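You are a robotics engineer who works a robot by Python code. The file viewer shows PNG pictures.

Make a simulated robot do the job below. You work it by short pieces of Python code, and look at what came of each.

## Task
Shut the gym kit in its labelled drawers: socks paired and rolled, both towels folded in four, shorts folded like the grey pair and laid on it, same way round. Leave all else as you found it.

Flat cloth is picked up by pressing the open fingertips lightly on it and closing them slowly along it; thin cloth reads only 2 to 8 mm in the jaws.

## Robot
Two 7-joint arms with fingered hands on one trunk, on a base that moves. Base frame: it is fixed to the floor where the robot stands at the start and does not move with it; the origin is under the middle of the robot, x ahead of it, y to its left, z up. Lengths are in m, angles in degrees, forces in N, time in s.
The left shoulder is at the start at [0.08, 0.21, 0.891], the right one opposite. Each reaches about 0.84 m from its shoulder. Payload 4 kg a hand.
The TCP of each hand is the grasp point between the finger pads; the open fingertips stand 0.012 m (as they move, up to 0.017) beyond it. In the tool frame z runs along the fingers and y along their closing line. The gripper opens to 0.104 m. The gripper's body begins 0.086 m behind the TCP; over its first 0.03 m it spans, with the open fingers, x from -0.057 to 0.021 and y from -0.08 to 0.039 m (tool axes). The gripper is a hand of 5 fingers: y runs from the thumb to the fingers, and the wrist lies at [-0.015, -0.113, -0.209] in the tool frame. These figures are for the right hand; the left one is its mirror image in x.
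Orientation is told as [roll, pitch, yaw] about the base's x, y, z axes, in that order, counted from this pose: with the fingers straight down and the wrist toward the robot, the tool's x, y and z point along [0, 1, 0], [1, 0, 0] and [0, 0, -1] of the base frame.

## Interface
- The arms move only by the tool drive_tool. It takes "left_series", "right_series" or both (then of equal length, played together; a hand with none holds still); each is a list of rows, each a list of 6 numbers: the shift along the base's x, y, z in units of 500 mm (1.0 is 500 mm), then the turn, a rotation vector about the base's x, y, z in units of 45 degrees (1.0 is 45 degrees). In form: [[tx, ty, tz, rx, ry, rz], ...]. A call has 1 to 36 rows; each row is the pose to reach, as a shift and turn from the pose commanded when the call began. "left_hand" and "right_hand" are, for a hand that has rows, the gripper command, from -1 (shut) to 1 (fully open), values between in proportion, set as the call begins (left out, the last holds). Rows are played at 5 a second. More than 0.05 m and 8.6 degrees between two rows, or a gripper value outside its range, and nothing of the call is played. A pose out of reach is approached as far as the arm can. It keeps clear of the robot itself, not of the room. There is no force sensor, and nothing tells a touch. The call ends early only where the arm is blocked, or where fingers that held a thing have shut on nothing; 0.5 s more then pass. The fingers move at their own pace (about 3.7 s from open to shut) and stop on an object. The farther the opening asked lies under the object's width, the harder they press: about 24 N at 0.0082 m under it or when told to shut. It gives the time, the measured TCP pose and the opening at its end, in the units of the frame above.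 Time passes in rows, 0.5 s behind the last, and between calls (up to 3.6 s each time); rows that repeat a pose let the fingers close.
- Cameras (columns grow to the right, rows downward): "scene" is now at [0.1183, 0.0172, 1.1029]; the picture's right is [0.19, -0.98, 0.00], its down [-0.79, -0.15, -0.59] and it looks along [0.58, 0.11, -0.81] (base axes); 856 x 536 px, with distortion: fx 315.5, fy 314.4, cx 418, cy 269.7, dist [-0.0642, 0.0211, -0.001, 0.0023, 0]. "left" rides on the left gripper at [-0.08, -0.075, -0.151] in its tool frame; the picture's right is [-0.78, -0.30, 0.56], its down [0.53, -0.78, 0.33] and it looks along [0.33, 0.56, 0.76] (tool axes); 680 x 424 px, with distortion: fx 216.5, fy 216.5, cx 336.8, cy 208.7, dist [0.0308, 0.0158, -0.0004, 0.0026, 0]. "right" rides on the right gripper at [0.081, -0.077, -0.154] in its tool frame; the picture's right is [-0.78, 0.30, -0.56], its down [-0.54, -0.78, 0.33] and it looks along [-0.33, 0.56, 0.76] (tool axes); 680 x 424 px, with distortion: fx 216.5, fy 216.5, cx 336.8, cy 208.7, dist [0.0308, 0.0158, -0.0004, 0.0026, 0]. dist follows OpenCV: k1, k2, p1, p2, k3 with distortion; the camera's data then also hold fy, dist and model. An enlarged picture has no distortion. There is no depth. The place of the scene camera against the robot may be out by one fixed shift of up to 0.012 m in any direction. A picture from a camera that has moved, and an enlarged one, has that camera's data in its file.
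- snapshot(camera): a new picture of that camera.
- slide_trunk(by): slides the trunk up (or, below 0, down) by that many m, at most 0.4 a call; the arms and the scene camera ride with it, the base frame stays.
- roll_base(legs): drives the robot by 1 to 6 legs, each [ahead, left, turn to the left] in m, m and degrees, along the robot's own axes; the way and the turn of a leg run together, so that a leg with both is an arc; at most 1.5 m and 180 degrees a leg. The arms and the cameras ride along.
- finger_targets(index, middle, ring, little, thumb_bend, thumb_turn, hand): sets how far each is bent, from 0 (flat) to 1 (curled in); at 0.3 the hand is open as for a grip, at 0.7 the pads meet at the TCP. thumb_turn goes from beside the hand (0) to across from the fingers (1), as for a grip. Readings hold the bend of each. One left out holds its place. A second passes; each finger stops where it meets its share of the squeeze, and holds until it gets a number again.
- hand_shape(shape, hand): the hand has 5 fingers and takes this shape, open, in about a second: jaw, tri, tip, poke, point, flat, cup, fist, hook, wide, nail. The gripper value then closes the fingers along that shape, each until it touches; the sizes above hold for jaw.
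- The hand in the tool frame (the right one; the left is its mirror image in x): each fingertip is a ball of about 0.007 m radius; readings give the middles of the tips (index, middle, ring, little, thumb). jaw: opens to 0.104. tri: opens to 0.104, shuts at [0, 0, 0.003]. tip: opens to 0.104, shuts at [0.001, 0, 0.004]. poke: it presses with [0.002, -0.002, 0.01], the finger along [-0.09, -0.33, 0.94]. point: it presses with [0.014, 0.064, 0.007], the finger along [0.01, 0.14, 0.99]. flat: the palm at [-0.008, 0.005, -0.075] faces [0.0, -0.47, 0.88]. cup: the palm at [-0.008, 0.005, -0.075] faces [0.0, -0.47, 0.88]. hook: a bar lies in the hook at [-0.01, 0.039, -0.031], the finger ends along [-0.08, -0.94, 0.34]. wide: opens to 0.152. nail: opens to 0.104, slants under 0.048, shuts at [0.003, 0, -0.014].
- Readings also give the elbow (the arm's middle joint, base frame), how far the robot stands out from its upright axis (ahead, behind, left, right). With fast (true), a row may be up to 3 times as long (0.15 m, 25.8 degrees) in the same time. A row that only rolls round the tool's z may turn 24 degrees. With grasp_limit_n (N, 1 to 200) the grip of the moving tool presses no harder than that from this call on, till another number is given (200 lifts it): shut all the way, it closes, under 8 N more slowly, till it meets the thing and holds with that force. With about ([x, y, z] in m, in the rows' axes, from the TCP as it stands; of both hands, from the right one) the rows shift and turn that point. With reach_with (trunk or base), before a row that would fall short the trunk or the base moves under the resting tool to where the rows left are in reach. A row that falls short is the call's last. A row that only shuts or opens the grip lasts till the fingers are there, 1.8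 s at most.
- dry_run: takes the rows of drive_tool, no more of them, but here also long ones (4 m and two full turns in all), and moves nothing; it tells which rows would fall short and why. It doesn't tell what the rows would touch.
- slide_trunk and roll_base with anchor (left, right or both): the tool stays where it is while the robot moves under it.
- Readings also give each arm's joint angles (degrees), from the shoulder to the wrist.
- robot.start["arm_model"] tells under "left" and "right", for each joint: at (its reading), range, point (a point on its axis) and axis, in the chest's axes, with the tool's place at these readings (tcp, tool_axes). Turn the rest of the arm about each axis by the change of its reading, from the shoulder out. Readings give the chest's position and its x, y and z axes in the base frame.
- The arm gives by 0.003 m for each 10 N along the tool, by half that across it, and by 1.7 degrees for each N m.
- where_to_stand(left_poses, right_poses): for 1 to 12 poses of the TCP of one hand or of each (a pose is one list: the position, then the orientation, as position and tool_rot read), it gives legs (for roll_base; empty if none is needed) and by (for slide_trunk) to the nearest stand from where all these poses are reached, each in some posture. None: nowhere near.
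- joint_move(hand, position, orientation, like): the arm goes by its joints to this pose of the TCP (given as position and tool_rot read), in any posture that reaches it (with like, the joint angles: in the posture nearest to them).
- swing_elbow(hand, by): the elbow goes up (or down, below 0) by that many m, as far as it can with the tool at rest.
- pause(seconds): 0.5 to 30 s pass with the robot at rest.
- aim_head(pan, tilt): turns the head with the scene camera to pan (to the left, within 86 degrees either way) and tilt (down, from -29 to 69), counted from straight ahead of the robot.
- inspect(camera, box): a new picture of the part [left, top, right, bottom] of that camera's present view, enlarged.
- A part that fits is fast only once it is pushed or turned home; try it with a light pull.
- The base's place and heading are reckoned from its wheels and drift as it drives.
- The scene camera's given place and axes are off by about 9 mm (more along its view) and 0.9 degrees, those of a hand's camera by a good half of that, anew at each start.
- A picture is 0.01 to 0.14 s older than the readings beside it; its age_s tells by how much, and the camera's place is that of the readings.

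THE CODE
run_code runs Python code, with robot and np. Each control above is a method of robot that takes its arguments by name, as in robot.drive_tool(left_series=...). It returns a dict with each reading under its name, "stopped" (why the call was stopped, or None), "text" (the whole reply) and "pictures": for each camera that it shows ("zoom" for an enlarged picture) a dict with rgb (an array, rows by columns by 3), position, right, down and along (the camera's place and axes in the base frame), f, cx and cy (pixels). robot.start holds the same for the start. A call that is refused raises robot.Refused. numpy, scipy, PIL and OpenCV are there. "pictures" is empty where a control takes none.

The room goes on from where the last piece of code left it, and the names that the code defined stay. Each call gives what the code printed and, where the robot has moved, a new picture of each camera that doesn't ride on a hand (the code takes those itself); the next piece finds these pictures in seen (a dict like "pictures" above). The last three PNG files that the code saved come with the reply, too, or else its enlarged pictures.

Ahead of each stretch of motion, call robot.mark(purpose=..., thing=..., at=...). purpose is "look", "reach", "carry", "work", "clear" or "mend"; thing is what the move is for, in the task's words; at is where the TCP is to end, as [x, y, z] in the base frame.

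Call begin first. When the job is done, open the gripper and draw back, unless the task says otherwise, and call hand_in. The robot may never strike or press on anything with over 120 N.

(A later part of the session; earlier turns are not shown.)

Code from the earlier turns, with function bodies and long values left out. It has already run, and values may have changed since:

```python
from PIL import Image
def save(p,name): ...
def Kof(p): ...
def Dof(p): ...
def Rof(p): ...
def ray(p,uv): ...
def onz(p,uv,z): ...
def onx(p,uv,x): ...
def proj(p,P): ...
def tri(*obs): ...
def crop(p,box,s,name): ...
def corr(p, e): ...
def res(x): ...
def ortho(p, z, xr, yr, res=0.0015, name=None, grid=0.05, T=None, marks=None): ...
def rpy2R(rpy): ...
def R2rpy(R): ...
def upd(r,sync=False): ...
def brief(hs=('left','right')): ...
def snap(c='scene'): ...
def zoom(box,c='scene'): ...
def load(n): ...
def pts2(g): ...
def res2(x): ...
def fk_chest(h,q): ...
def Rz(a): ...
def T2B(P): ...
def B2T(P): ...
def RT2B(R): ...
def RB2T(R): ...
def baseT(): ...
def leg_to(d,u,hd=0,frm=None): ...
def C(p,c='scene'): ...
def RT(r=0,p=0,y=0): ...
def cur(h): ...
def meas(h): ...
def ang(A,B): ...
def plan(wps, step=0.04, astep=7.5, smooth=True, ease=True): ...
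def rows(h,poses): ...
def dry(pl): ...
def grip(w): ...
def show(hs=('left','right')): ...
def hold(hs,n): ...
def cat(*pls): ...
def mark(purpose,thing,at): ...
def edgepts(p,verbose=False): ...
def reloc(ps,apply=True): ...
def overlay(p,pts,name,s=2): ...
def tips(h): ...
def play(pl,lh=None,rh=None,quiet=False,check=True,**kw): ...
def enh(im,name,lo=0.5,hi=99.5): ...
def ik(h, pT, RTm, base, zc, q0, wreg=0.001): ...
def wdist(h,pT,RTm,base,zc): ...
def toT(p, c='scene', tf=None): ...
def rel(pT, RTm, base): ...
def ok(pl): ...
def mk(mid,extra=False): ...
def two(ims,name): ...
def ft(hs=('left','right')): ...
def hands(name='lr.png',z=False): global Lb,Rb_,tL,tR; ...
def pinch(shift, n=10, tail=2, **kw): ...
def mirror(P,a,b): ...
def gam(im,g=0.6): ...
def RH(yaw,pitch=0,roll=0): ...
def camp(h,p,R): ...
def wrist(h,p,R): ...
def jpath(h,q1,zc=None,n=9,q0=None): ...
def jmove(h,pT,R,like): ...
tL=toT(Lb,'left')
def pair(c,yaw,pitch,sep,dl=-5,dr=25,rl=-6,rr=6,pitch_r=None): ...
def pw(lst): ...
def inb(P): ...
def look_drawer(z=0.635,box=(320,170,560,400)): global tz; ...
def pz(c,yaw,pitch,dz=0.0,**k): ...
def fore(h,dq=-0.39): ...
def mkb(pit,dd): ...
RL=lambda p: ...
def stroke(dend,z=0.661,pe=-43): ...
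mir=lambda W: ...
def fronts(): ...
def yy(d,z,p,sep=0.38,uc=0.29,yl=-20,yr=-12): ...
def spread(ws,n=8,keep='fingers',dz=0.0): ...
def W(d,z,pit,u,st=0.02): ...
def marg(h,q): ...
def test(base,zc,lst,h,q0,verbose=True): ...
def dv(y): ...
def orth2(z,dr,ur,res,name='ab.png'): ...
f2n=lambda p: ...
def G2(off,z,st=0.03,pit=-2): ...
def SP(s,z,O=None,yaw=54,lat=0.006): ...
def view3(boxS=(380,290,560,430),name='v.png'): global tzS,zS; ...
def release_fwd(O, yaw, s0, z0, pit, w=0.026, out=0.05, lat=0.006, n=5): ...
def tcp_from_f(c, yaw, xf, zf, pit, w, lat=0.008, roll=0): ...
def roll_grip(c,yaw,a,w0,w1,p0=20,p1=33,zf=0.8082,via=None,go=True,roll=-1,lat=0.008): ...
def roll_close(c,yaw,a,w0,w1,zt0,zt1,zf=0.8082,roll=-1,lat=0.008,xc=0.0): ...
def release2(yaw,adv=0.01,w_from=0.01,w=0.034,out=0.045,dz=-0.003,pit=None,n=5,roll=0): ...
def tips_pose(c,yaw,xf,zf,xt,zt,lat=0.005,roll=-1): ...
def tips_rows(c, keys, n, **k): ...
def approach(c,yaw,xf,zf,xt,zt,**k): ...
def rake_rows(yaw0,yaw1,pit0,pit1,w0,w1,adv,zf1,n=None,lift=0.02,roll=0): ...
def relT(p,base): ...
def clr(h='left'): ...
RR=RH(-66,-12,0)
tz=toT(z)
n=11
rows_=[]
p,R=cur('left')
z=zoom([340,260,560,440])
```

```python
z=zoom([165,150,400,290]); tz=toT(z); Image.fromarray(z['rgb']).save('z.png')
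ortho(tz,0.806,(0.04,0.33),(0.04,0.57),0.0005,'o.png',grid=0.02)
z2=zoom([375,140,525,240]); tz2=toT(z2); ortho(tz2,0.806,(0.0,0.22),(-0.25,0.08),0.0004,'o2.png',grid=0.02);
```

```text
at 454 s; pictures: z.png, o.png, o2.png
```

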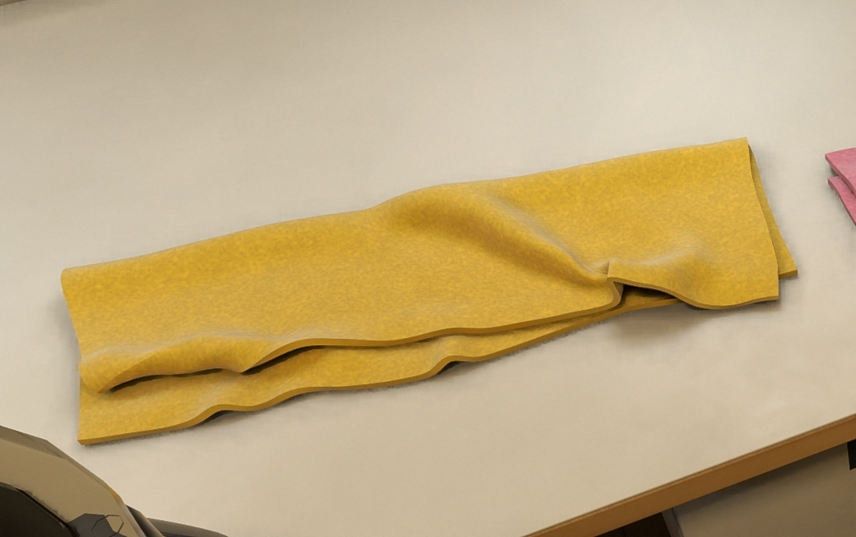

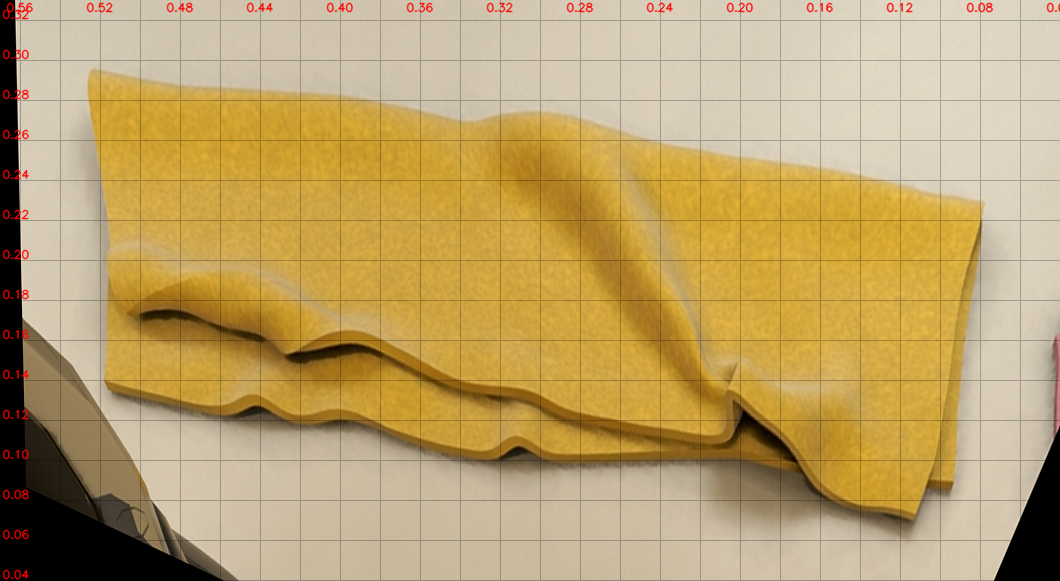

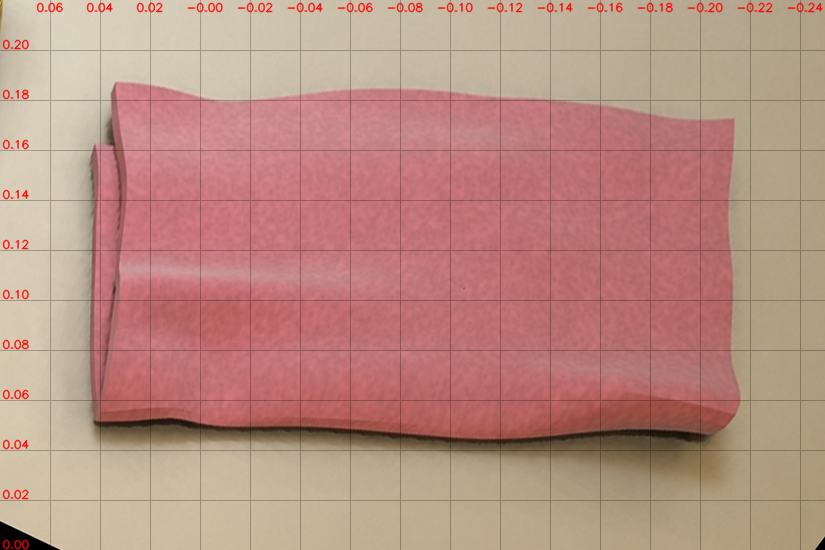

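```python
PY=np.array([0.187,0.303,0.815]); RY=RH(-97,-2,0)
wp=[([-0.16,0.02,0.70],RH(-78,-6,0)),([-0.125,-0.02,0.85],RH(-84,-8,0)),([0.03,0.11,0.895],RH(-90,-6,0)),(PY+[-0.01,-0.01,0.05],RY),(PY+[0,0,0.025],RY,0.02)]
pl=plan({'left':wp},step=0.045); print(ok(pl))
ext=wp+[(PY,RY),([0.17,0.28,0.92],RH(-97,-8,0)),([0.12,0.2,1.02],RH(-96,-18,0)),([-0.1,0.0,1.02],RH(-95,-18,0)),([-0.25,-0.13,0.92],RH(-94,-12,3)),([-0.268,-0.14,0.68],RH(-94,-8,5)),([-0.268,-0.08,0.54],RH(-94,-12,5)),([-0.268,0.02,0.485],RH(-94,-15,5))]
print(ok(plan({'left':ext},step=0.045)))
```

```text
22 rows: every row is in reach
56 rows: every row is in reach
at 454 s; pictures: scene
```

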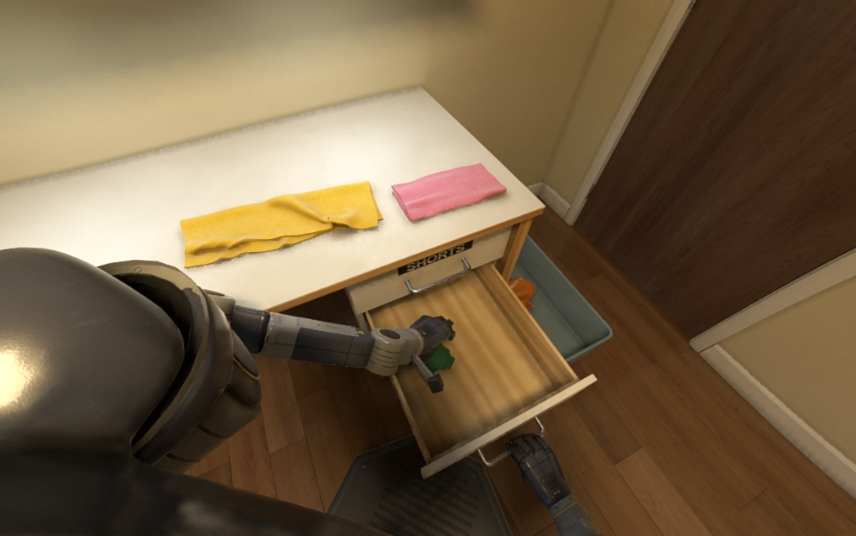

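```python
mark('reach','yellow towel',PY)
play(pl,lh=0.066); clr(); ft(['left'])
hands('lr.png'); ortho(tL,0.808,(0.04,0.33),(0.04,0.57),0.0006,'o.png',grid=0.02)
z=zoom([340,260,560,440]); Image.fromarray(gam(z['rgb']) if callable(gam) else z['rgb']).save('z.png')
```

```text
MSG ["left joints allow a turn about the tool's z of: [70.0, -60.0]"]
left t 458.9 T [0.1871 0.3036 0.8387] [ -0.2  -1.8 -97. ] err mm [ 0.1  0.6 -1.3] w 0.0666 q [85.3, 81.8, -88.2, 58.7, 120.1, -77.5, -78.5] elbowT [-0.051  0.56   1.057] chest z 1.1005
elbow [-0.051  0.56   1.057] wrist [0.217 0.421 1.045] axis-to-table [0.258, 0.245]
left tips [[0.176, 0.2645, 0.836], [0.1932, 0.2628, 0.8355], [0.2085, 0.2592, 0.8401], [0.224, 0.256, 0.8532], [0.1924, 0.3441, 0.8337]] bend [0.45, 0.45, 0.44, 0.45, 0.44, 0.99]
at 459 s; pictures: scene, lr.png, o.png, z.png
```

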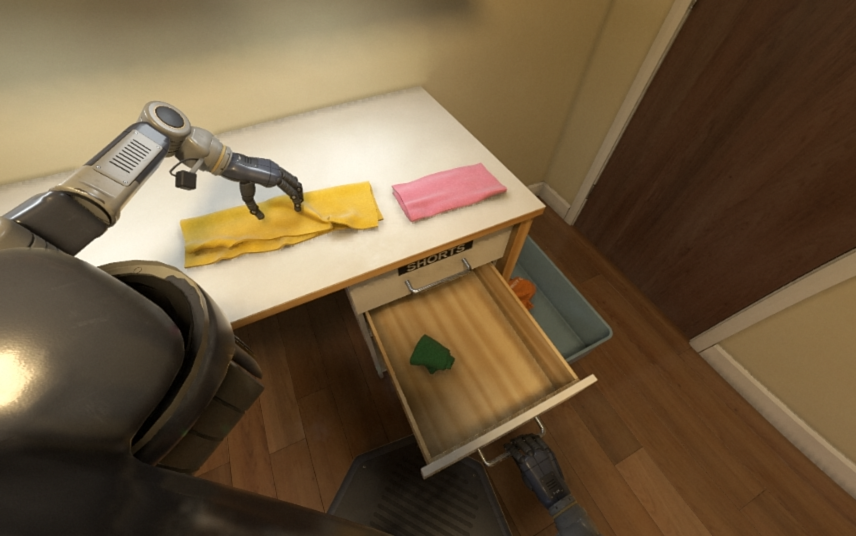

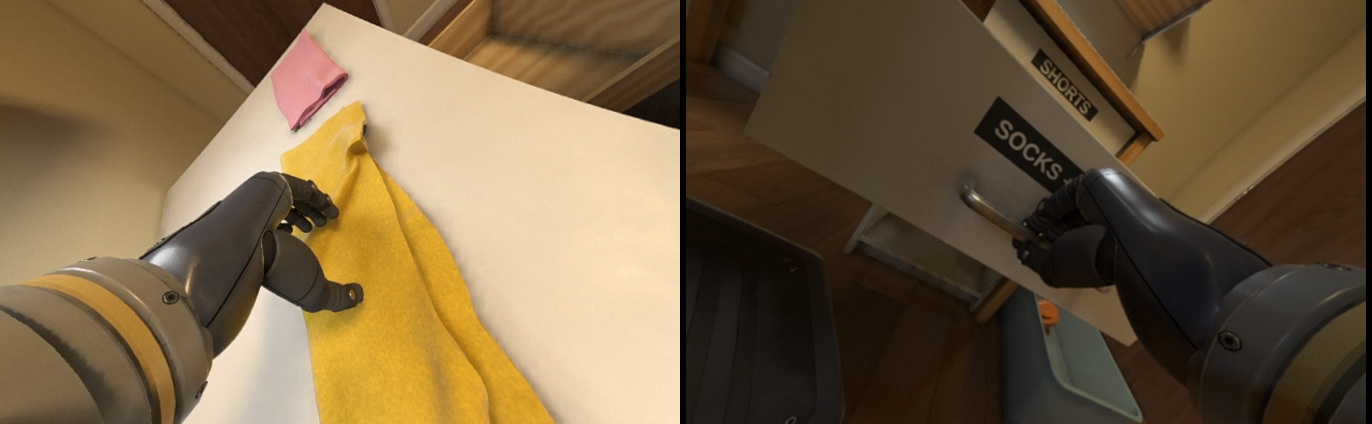

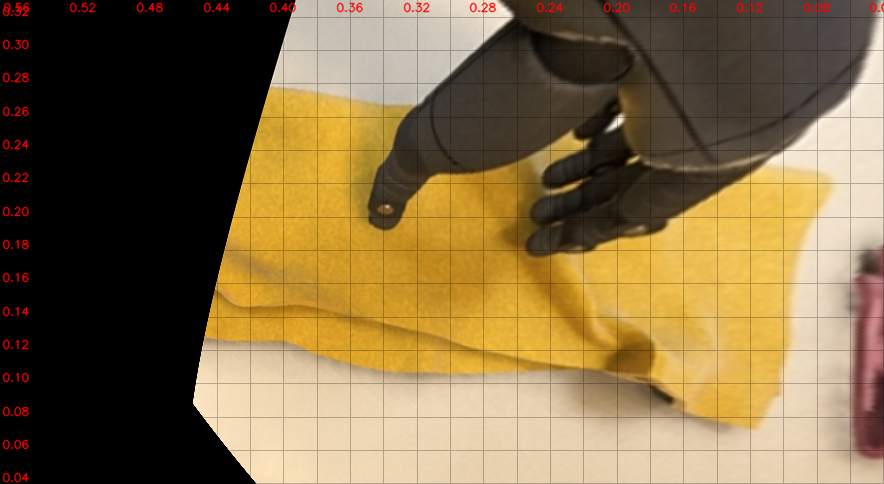

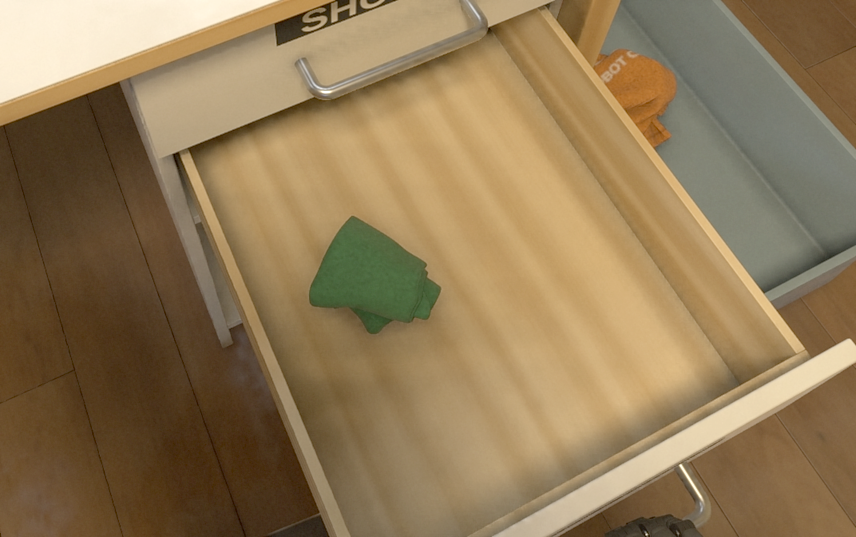

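```python
RY=RH(-97,-0.8,-1); PY=np.array([0.188,0.303,0.8152])
play(plan({'left':[(PY,RY,0.008)]}),quiet=True); ft(['left'])
pinch({'left':[0,0,0]},n=12,tail=1); ft(['left'])
mark('work','yellow towel',[0.17,0.28,0.92])
play(plan({'left':[(PY+[0,0,0.06],RH(-97,-4,0),0.015)]}),quiet=True); ft(['left'])
hands('lr.png'); z=zoom([165,130,400,290]); Image.fromarray(z['rgb']).save('z.png')
```

```text
MSG ["left joints allow a turn about the tool's z of: [60.0, -60.0]"]
left tips [[0.1775, 0.2641, 0.8142], [0.1946, 0.2624, 0.8135], [0.21, 0.2588, 0.8178], [0.2257, 0.2554, 0.8307], [0.1939, 0.3437, 0.8128]] bend [0.45, 0.45, 0.44, 0.45, 0.44, 0.99]
MSG ["left joints allow a turn about the tool's z of: [60.0, -60.0]"]
left t 465.8 T [0.1892 0.3034 0.818 ] [ -0.9  -1.1 -96.9] err mm [1.2 0.4 2.8] w 0.0 q [83.7, 80.2, -89.9, 56.0, 119.6, -76.6, -80.1] elbowT [-0.047  0.553  1.051] chest z 1.1021
left tips [[0.1821, 0.301, 0.8147], [0.1999, 0.2969, 0.813], [0.2164, 0.2978, 0.8166], [0.2319, 0.2967, 0.8294], [0.1932, 0.3188, 0.8133]] bend [0.69, 0.71, 0.71, 0.72, 0.66, 1.0]
MSG ["left joints allow a turn about the tool's z of: [60.0, -60.0]"]
left tips [[0.1811, 0.2982, 0.87], [0.1984, 0.2962, 0.8696], [0.2156, 0.298, 0.873], [0.2303, 0.2968, 0.8861], [0.1911, 0.3177, 0.869]] bend [0.68, 0.7, 0.71, 0.72, 0.67, 1.0]
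at 468 s; pictures: scene, lr.png, z.png
```

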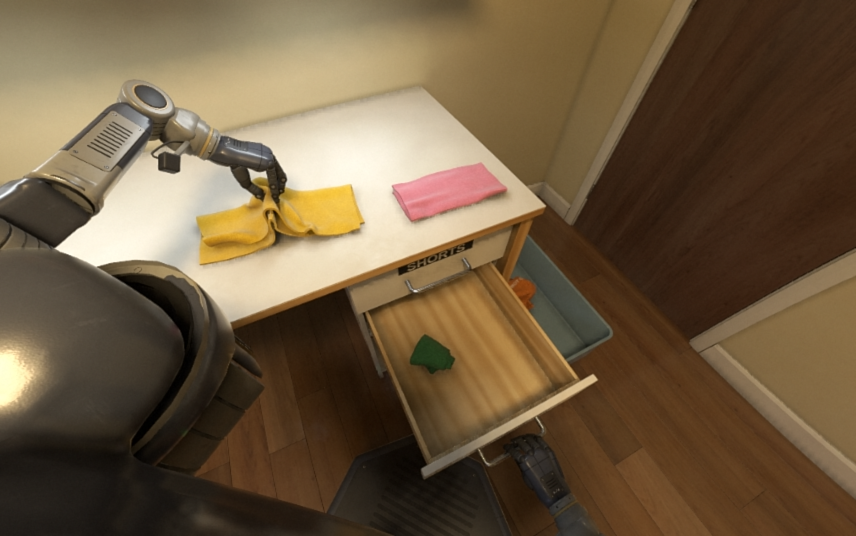

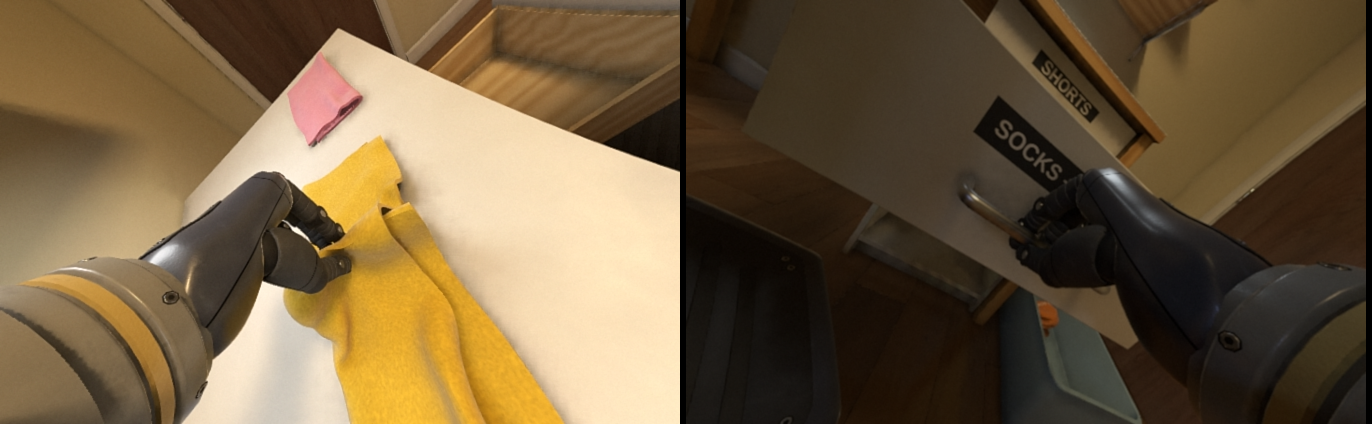

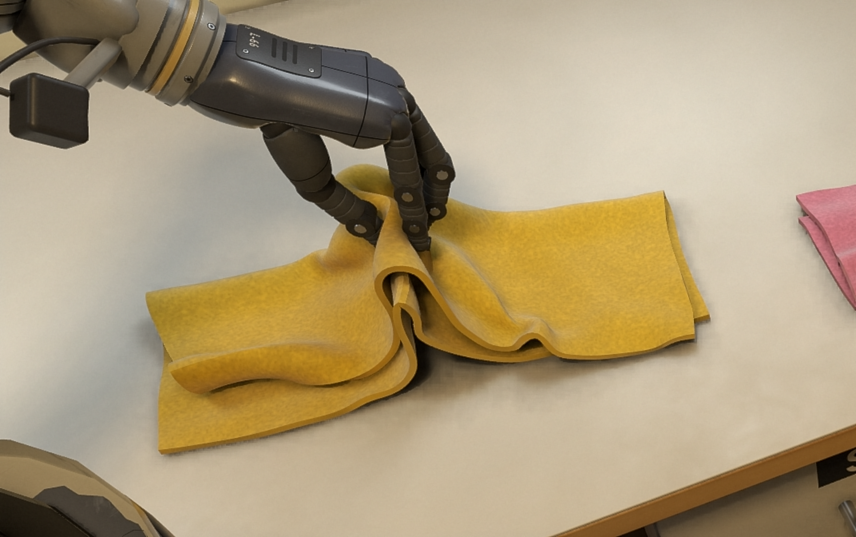

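```python
tz=toT(z); print([onz(tz,uv,0.804).round(3)[:2] for uv in ((159,450),(147,297),(708,318),(664,195))])
pl=plan({'left':[([0.183,0.297,0.95],RH(-97,-9,0),0.025),([0.15,0.26,1.035],RH(-96,-18,0),0.025)]}); print(ok(pl)); play(pl); clr()
hands('lr.png'); z=zoom([150,60,400,290]); Image.fromarray(z['rgb']).save('z.png')
```

```text
[array([0.135, 0.487]), array([0.286, 0.489]), array([0.095, 0.137]), array([0.233, 0.124])]
8 rows: every row is in reach
MSG ["left joints allow a turn about the tool's z of: [50.0, -40.0]"]
left t 470.3 T [0.149  0.2604 1.0341] [  0.  -18.1 -96.1] err mm [-1.   0.4 -0.9] w 0.0 q [90.3, 92.6, -72.8, 67.6, 136.0, -83.2, -64.0] elbowT [-0.065  0.581  1.11 ] chest z 1.1027
elbow [-0.065  0.581  1.11 ] wrist [0.183 0.43  1.199] axis-to-table [0.312, 0.312]
at 471 s; pictures: scene, lr.png, z.png
```

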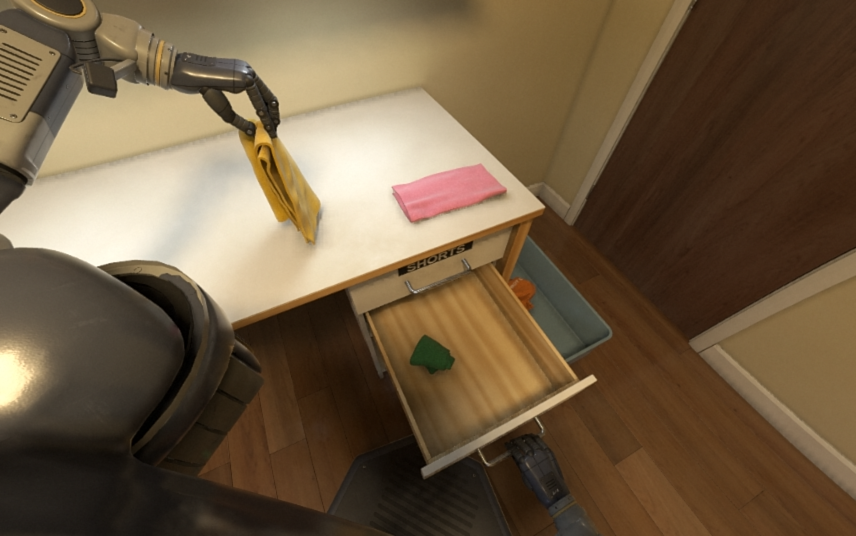

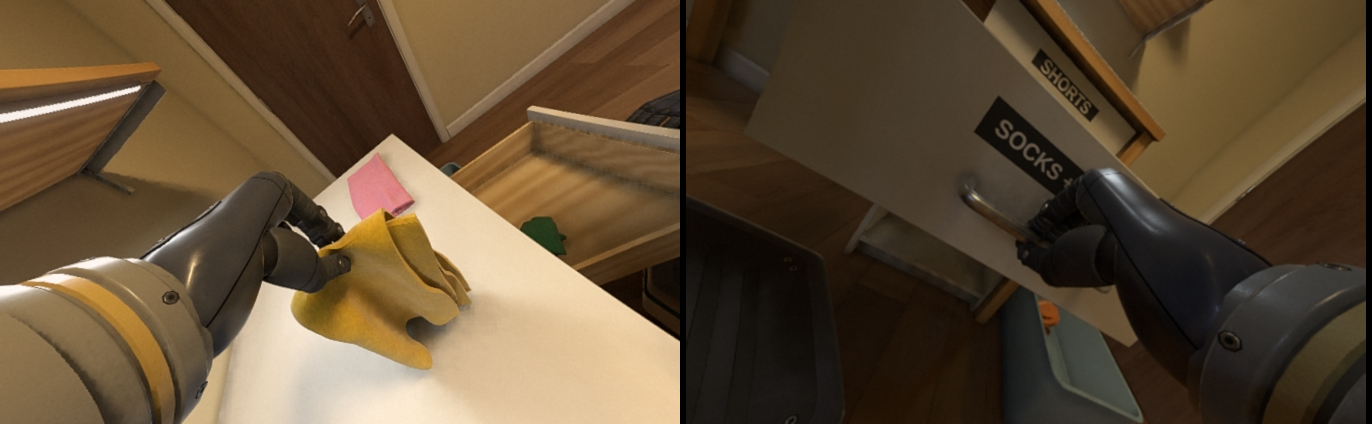

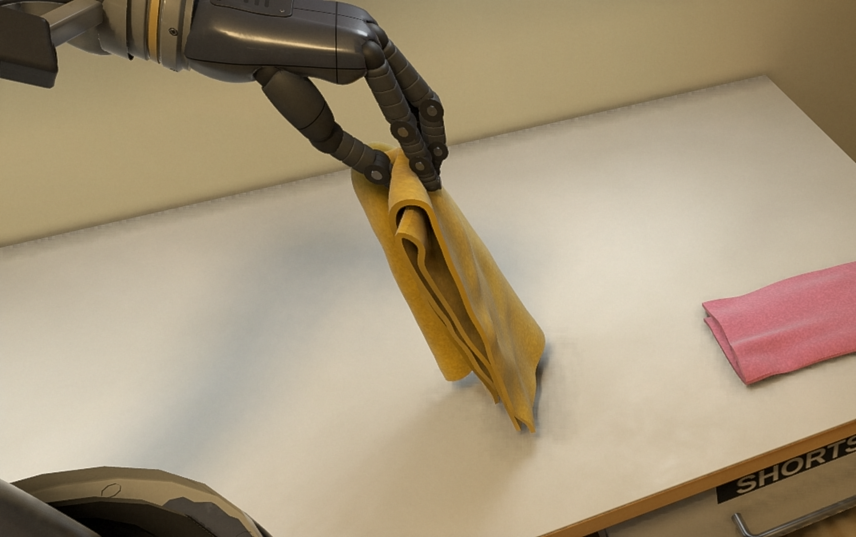

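```python
tz=toT(z); zl=zoom([280,190,500,390],'left'); tzl=toT(zl,'left'); Image.fromarray(zl['rgb']).save('zl.png')
z3=zoom([255,170,345,260]); tz3=toT(z3); Image.fromarray(z3['rgb']).save('z3.png')
```

```text
at 472 s; pictures: zl.png, z3.png
```

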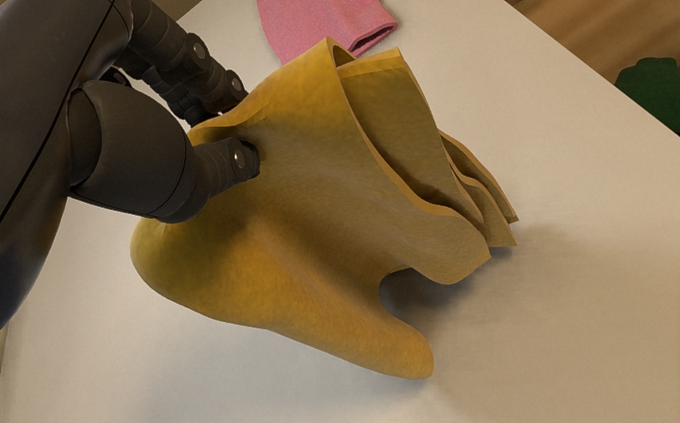

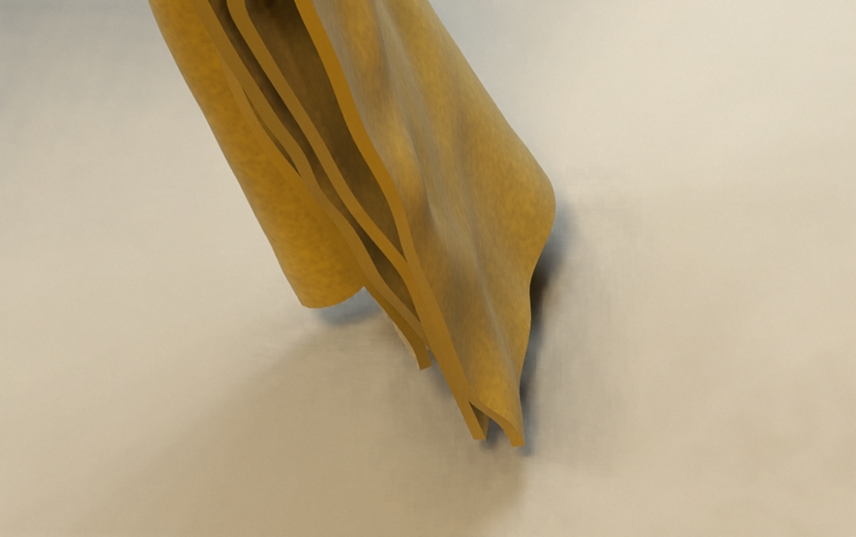

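```python
for a_,b_2 in (((518,445),(517,219)),((480,437),(514,244)),((425,366),(490,255)),((320,305),(425,375))): print(tri((tz3,a_),(tzl,b_2)))
print(onz(tz3,(553,210),0.815)); print(cur('left')[0])
```

```text
(array([0.0801, 0.2557, 0.8072]), [0.0028, 0.0028])
(array([0.0912, 0.2674, 0.8058]), [0.0028, 0.0028])
(array([0.1058, 0.2759, 0.8327]), [0.0033, 0.0033])
(array([0.1832, 0.308 , 0.8064]), [0.0034, 0.0034])
[0.1891 0.2105 0.815 ]
[0.15  0.26  1.035]
at 472 s; pictures: none, as the robot has not moved
```

```python
mark('carry','yellow towel',[-0.262,0.05,0.485])
RD=lambda pit: RH(-93,pit,-3)
print(camp('left',np.array([-0.262,0.05,0.485]),RD(-15)))
wp=[([0.05,0.19,1.055],RH(-95,-20,0)),([-0.14,0.02,1.03],RH(-94,-20,-1)),([-0.25,-0.22,0.88],RD(-18)),([-0.262,-0.27,0.78],RD(-16)),([-0.262,-0.265,0.70],RD(-15),0.03)]
lay=[([-0.262,-0.17,0.665],RD(-18),0.025),([-0.262,-0.07,0.585],RD(-22),0.025),([-0.262,0.01,0.515],RD(-18),0.02),([-0.262,0.05,0.487],RD(-14),0.015)]
print(ok(plan({'left':wp+lay},step=0.04)))
```

```text
[-0.3279  0.1674  0.616 ]
42 rows: every row is in reach
at 472 s; pictures: scene
```

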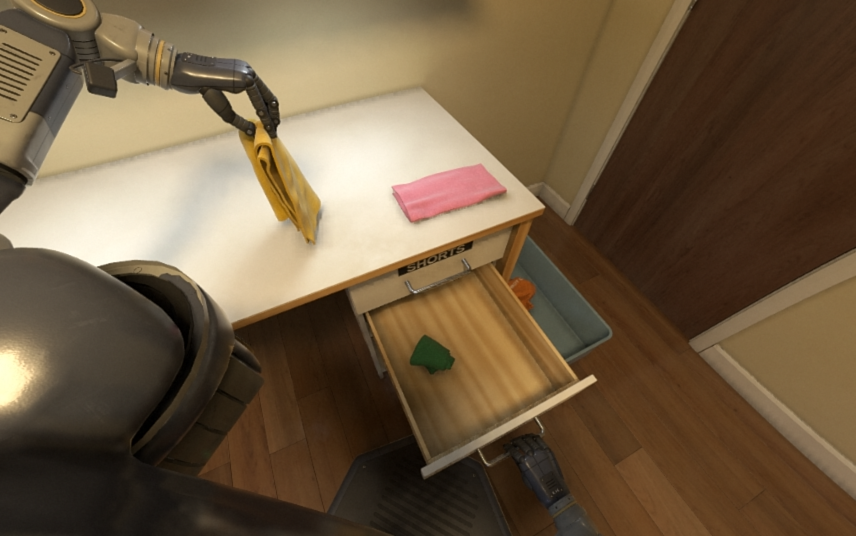

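```python
play(plan({'left':wp},step=0.04)); clr()
hands('lr.png'); z=zoom([470,270,650,440]); Image.fromarray(gam(z['rgb'])).save('z.png')
```

```text
MSG ["left joints allow a turn about the tool's z of: [0.0, -90.0]"]
left t 478.1 T [-0.2636 -0.2654  0.6984] [ -2.7 -15.  -93.2] err mm [-1.6 -0.4 -1.6] w 0.0 q [-6.6, 57.3, -80.1, 48.9, 38.4, -25.5, 28.5] elbowT [-0.129  0.174  0.935] chest z 1.1003
elbow [-0.129  0.174  0.935] wrist [-0.228 -0.104  0.872] axis-to-table [0.168, 0.168]
at 479 s; pictures: scene, lr.png, z.png
```

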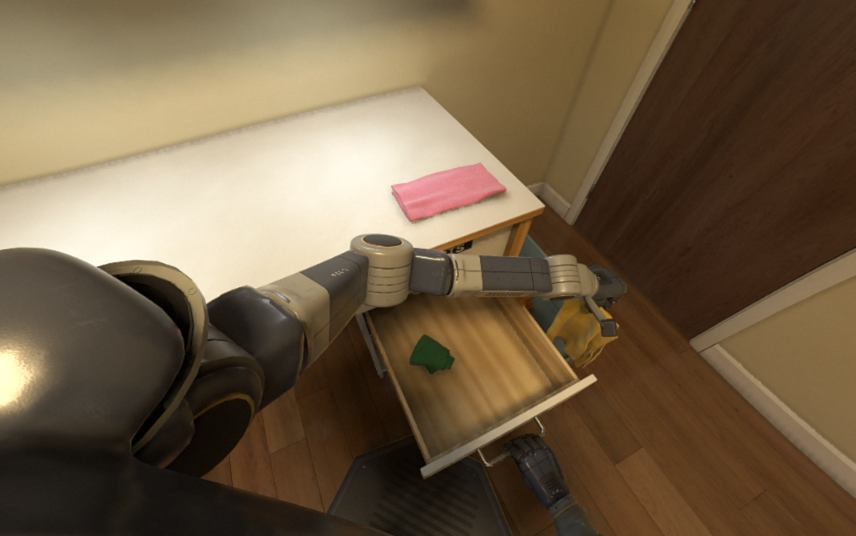

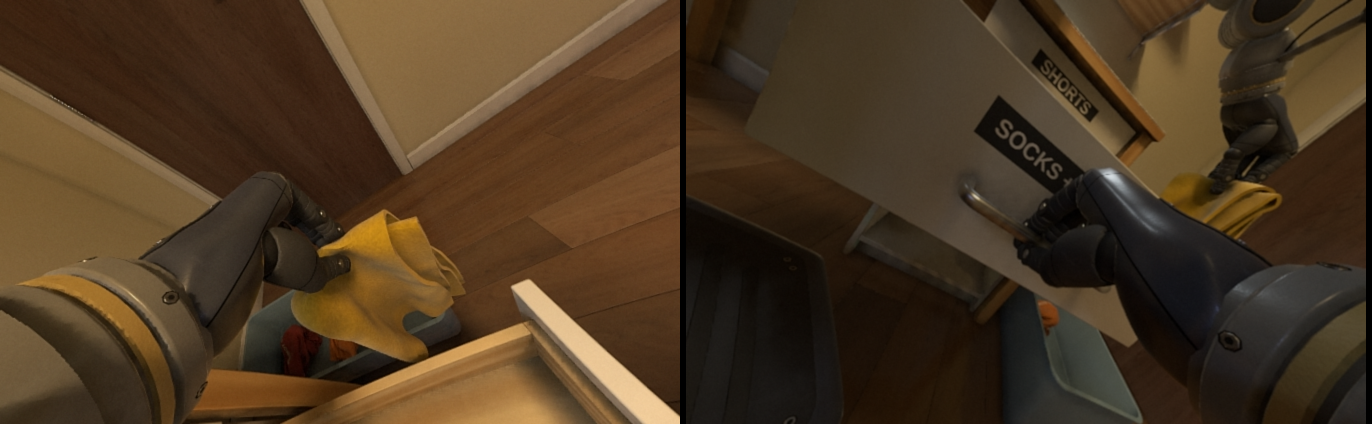

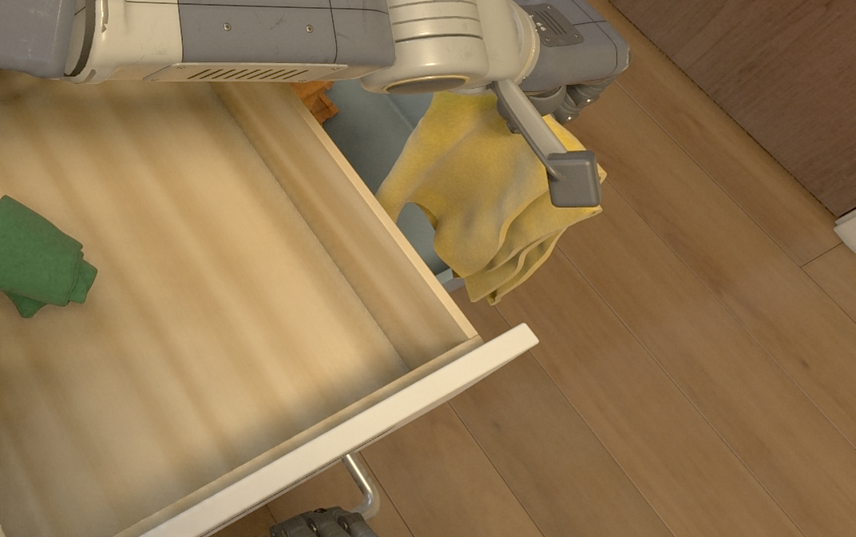

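```python
play(plan({'left':[([-0.262,-0.25,0.65],RD(-18),0.025),([-0.262,-0.18,0.625],RD(-22),0.02),([-0.262,-0.10,0.595],RD(-25),0.02)]})); clr()
hands('lr.png'); z=zoom([430,290,610,440]); Image.fromarray(gam(z['rgb'])).save('z.png'); Image.fromarray(gam(zoom([250,140,560,400],'left')['rgb'])).save('zl.png')
```

```text
MSG ["left joints allow a turn about the tool's z of: [300.0, -10.0]"]
left t 483.5 T [-0.2624 -0.0998  0.594 ] [ -3.1 -24.7 -92.9] err mm [-0.4  0.2 -1. ] w 0.0 q [39.9, 20.0, -95.5, 71.0, 3.5, -9.0, 22.2] elbowT [-0.176  0.375  0.82 ] chest z 1.1008
elbow [-0.176  0.375  0.82 ] wrist [-0.226  0.089  0.736] axis-to-table [0.148, 0.148]
at 485 s; pictures: scene, lr.png, z.png, zl.png
```

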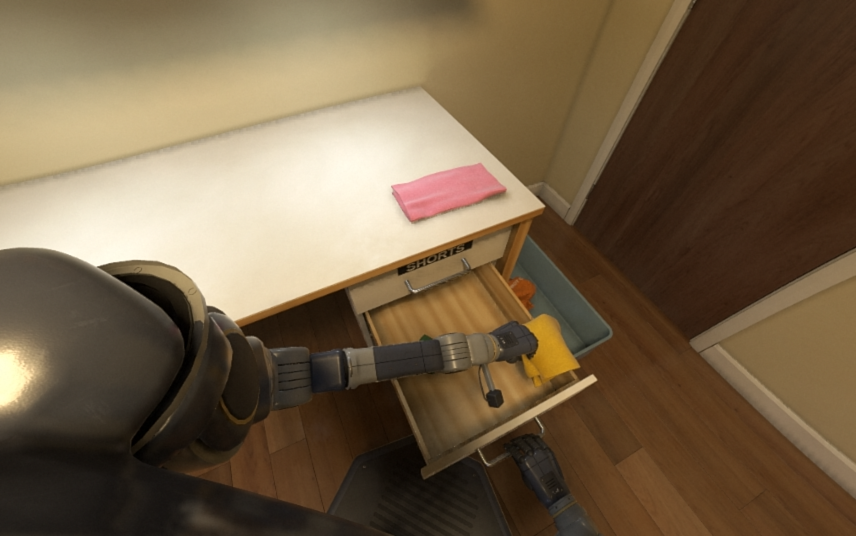

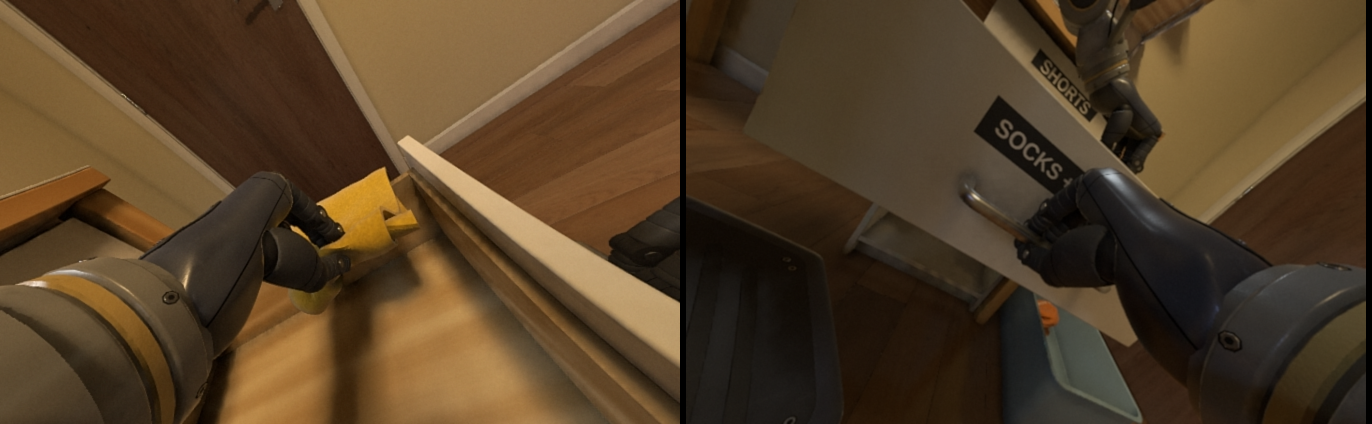

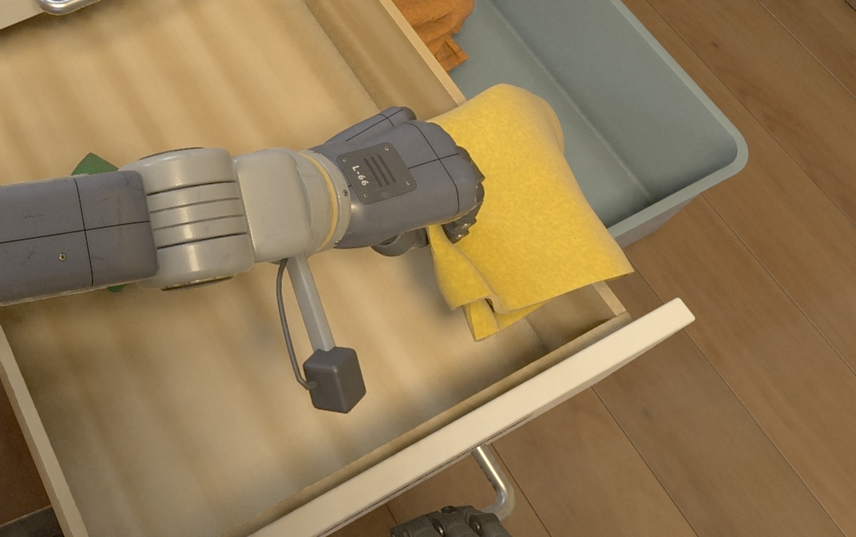

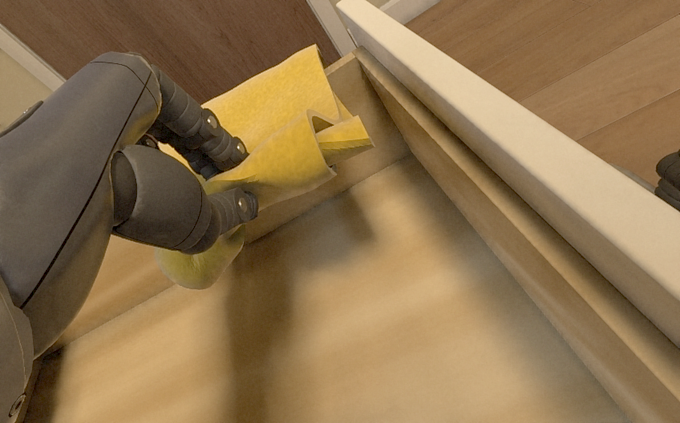

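```python
play(plan({'left':[([-0.259,-0.045,0.54],RD(-24),0.018),([-0.258,0.005,0.502],RD(-20),0.014),([-0.258,0.052,0.488],RD(-15),0.014)]})); clr()
hands('lr.png'); z=zoom([400,310,600,460]); Image.fromarray(gam(z['rgb'])).save('z.png'); Image.fromarray(gam(zoom([230,100,540,360],'left')['rgb'])).save('zl.png')
```

```text
MSG ["left joints allow a turn about the tool's z of: [290.0, 0.0]"]
left t 488.1 T [-0.2586  0.0531  0.4877] [ -2.8 -15.2 -93. ] err mm [-0.6  1.1 -0.3] w 0.0 q [90.9, 21.6, -144.2, 69.0, 1.5, 0.1, 17.6] elbowT [-0.195  0.464  0.828] chest z 1.1008
elbow [-0.195  0.464  0.828] wrist [-0.224  0.213  0.66 ] axis-to-table [0.168, 0.168]
at 488 s; pictures: scene, lr.png, z.png, zl.png
```

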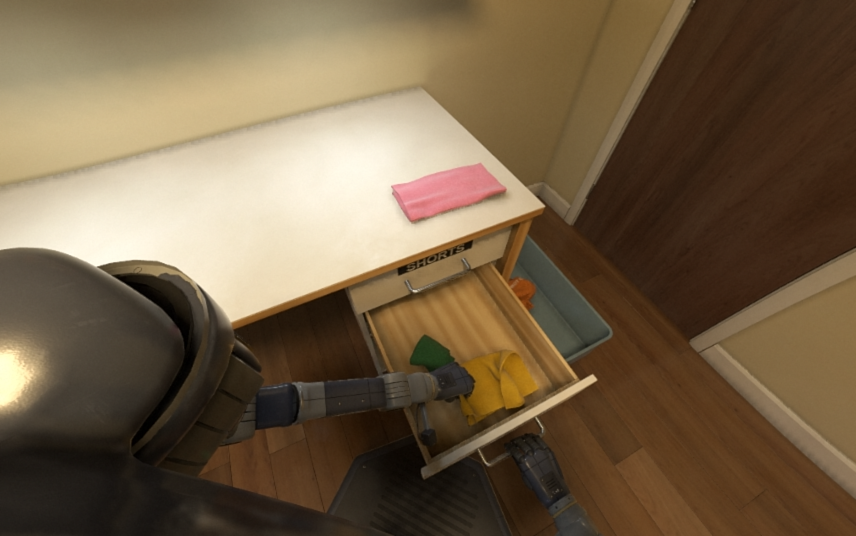

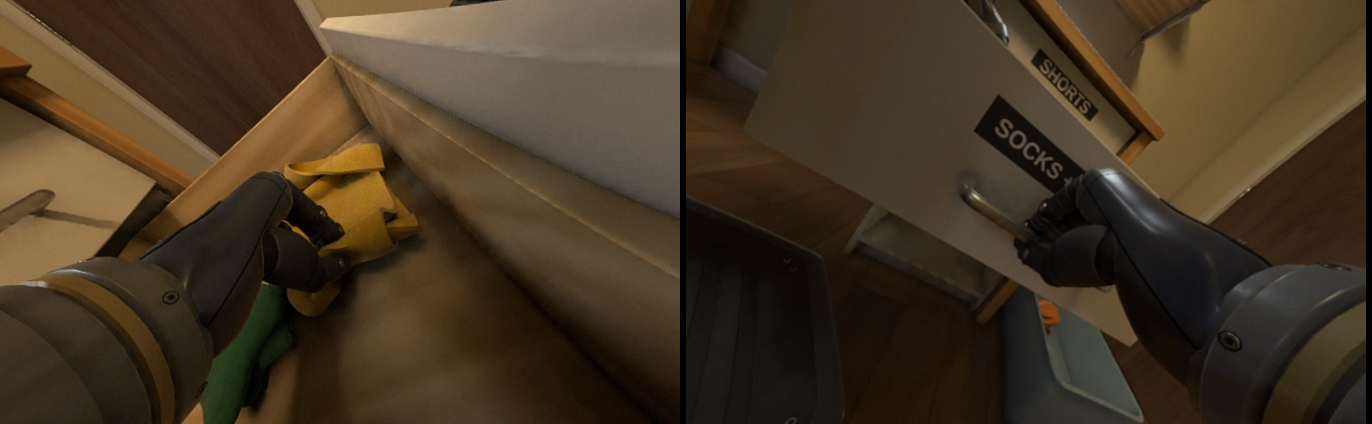

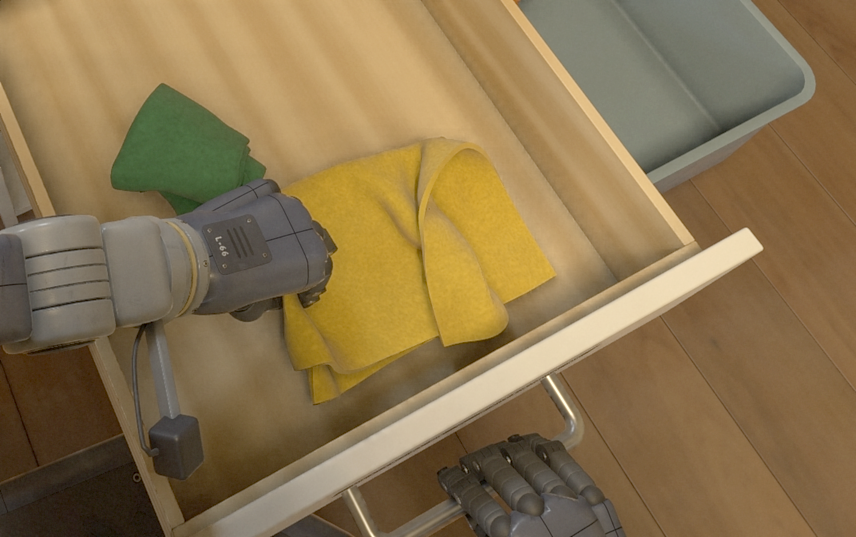

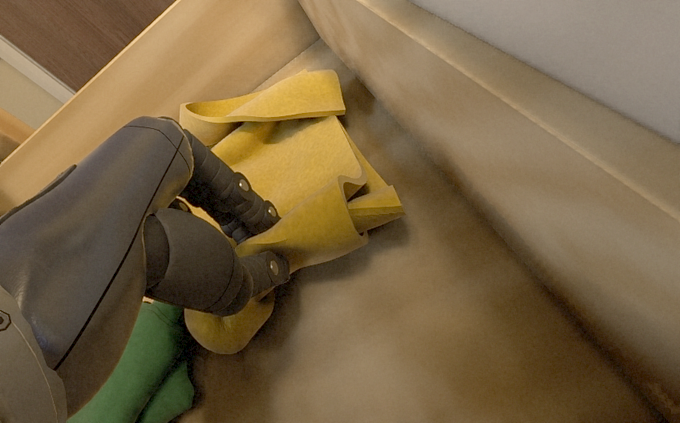

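```python
mark('mend','yellow towel',[-0.258,-0.07,0.635])
play(plan({'left':[([-0.258,0.015,0.54],RD(-17),0.02),([-0.258,-0.06,0.635],RD(-18),0.02)]})); clr()
hands('lr.png'); z=zoom([420,300,620,450]); Image.fromarray(gam(z['rgb'])).save('z.png'); Image.fromarray(gam(zoom([250,140,560,400],'left')['rgb'])).save('zl.png')
```

```text
MSG ["left joints allow a turn about the tool's z of: [310.0, -150.0]"]
left t 490.9 T [-0.2589 -0.059   0.6343] [ -3.1 -17.9 -93. ] err mm [-0.9  1.  -0.7] w 0.0 q [55.4, 24.2, -109.2, 88.2, 12.3, -26.1, 16.6] elbowT [-0.155  0.404  0.829] chest z 1.0999
elbow [-0.155  0.404  0.829] wrist [-0.223  0.11   0.798] axis-to-table [0.13, 0.13]
at 492 s; pictures: scene, lr.png, z.png, zl.png
```

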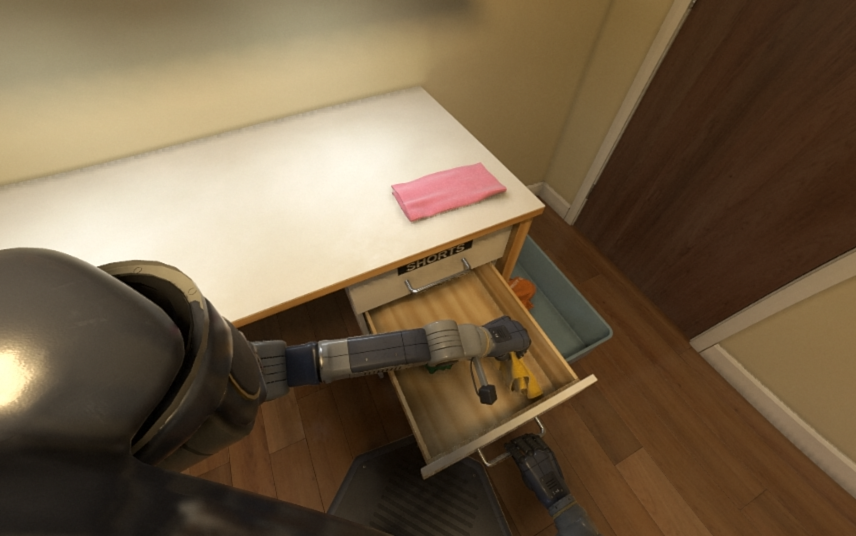

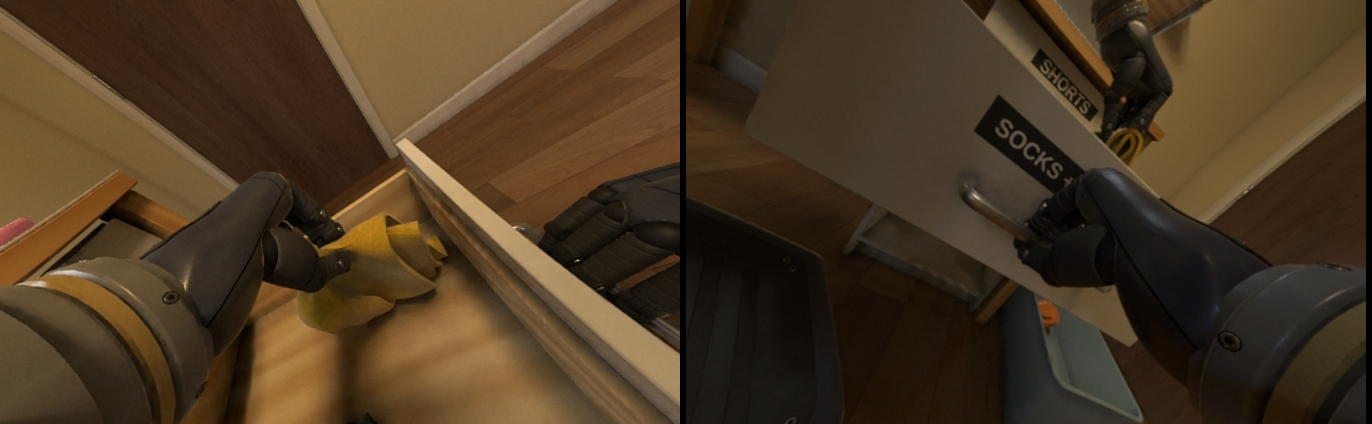

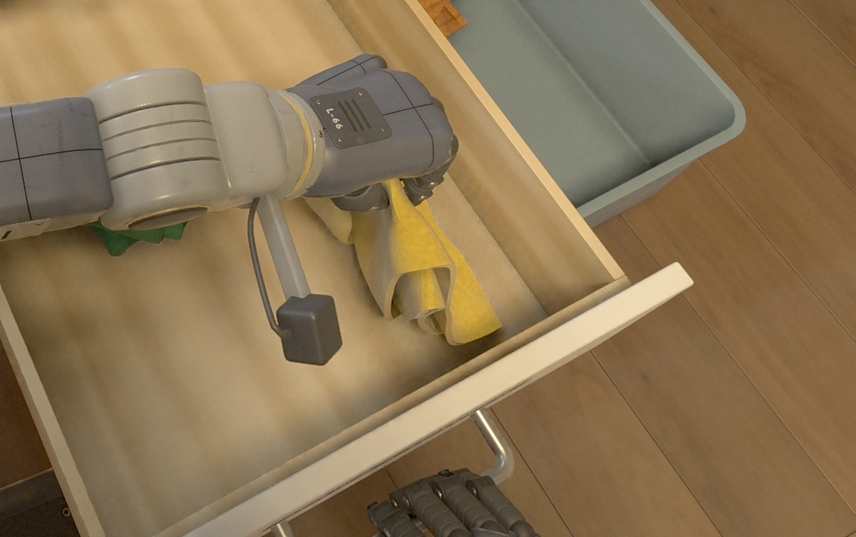

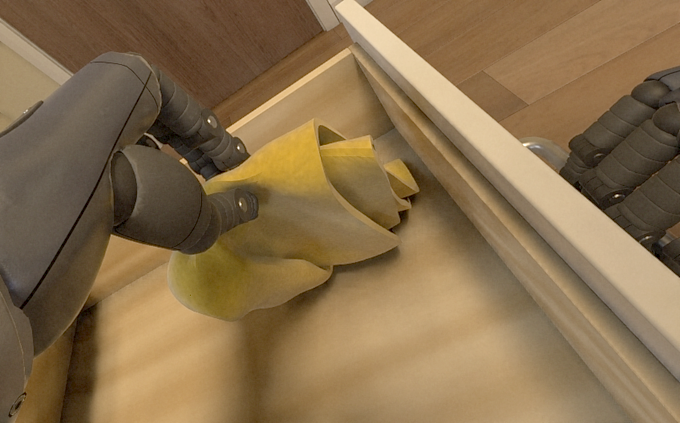

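```python
mark('carry','yellow towel',[-0.258,0.045,0.486])
play(plan({'left':[([-0.258,-0.025,0.575],RD(-19),0.016),([-0.258,0.015,0.515],RD(-18),0.014),([-0.258,0.048,0.486],RD(-16),0.012)]})); clr()
hands('lr.png'); z=zoom([400,310,600,460]); Image.fromarray(gam(z['rgb'])).save('z.png'); Image.fromarray(gam(zoom([230,100,540,360],'left')['rgb'])).save('zl.png')
```

```text
MSG ["left joints allow a turn about the tool's z of: [290.0, 0.0]"]
left t 495.1 T [-0.2586  0.0484  0.4857] [ -2.9 -16.2 -92.9] err mm [-0.6  0.4 -0.3] w 0.0 q [90.2, 20.8, -143.3, 67.5, 1.3, 1.8, 17.6] elbowT [-0.196  0.461  0.825] chest z 1.0999
elbow [-0.196  0.461  0.825] wrist [-0.223  0.212  0.655] axis-to-table [0.169, 0.169]
at 495 s; pictures: scene, lr.png, z.png, zl.png
```

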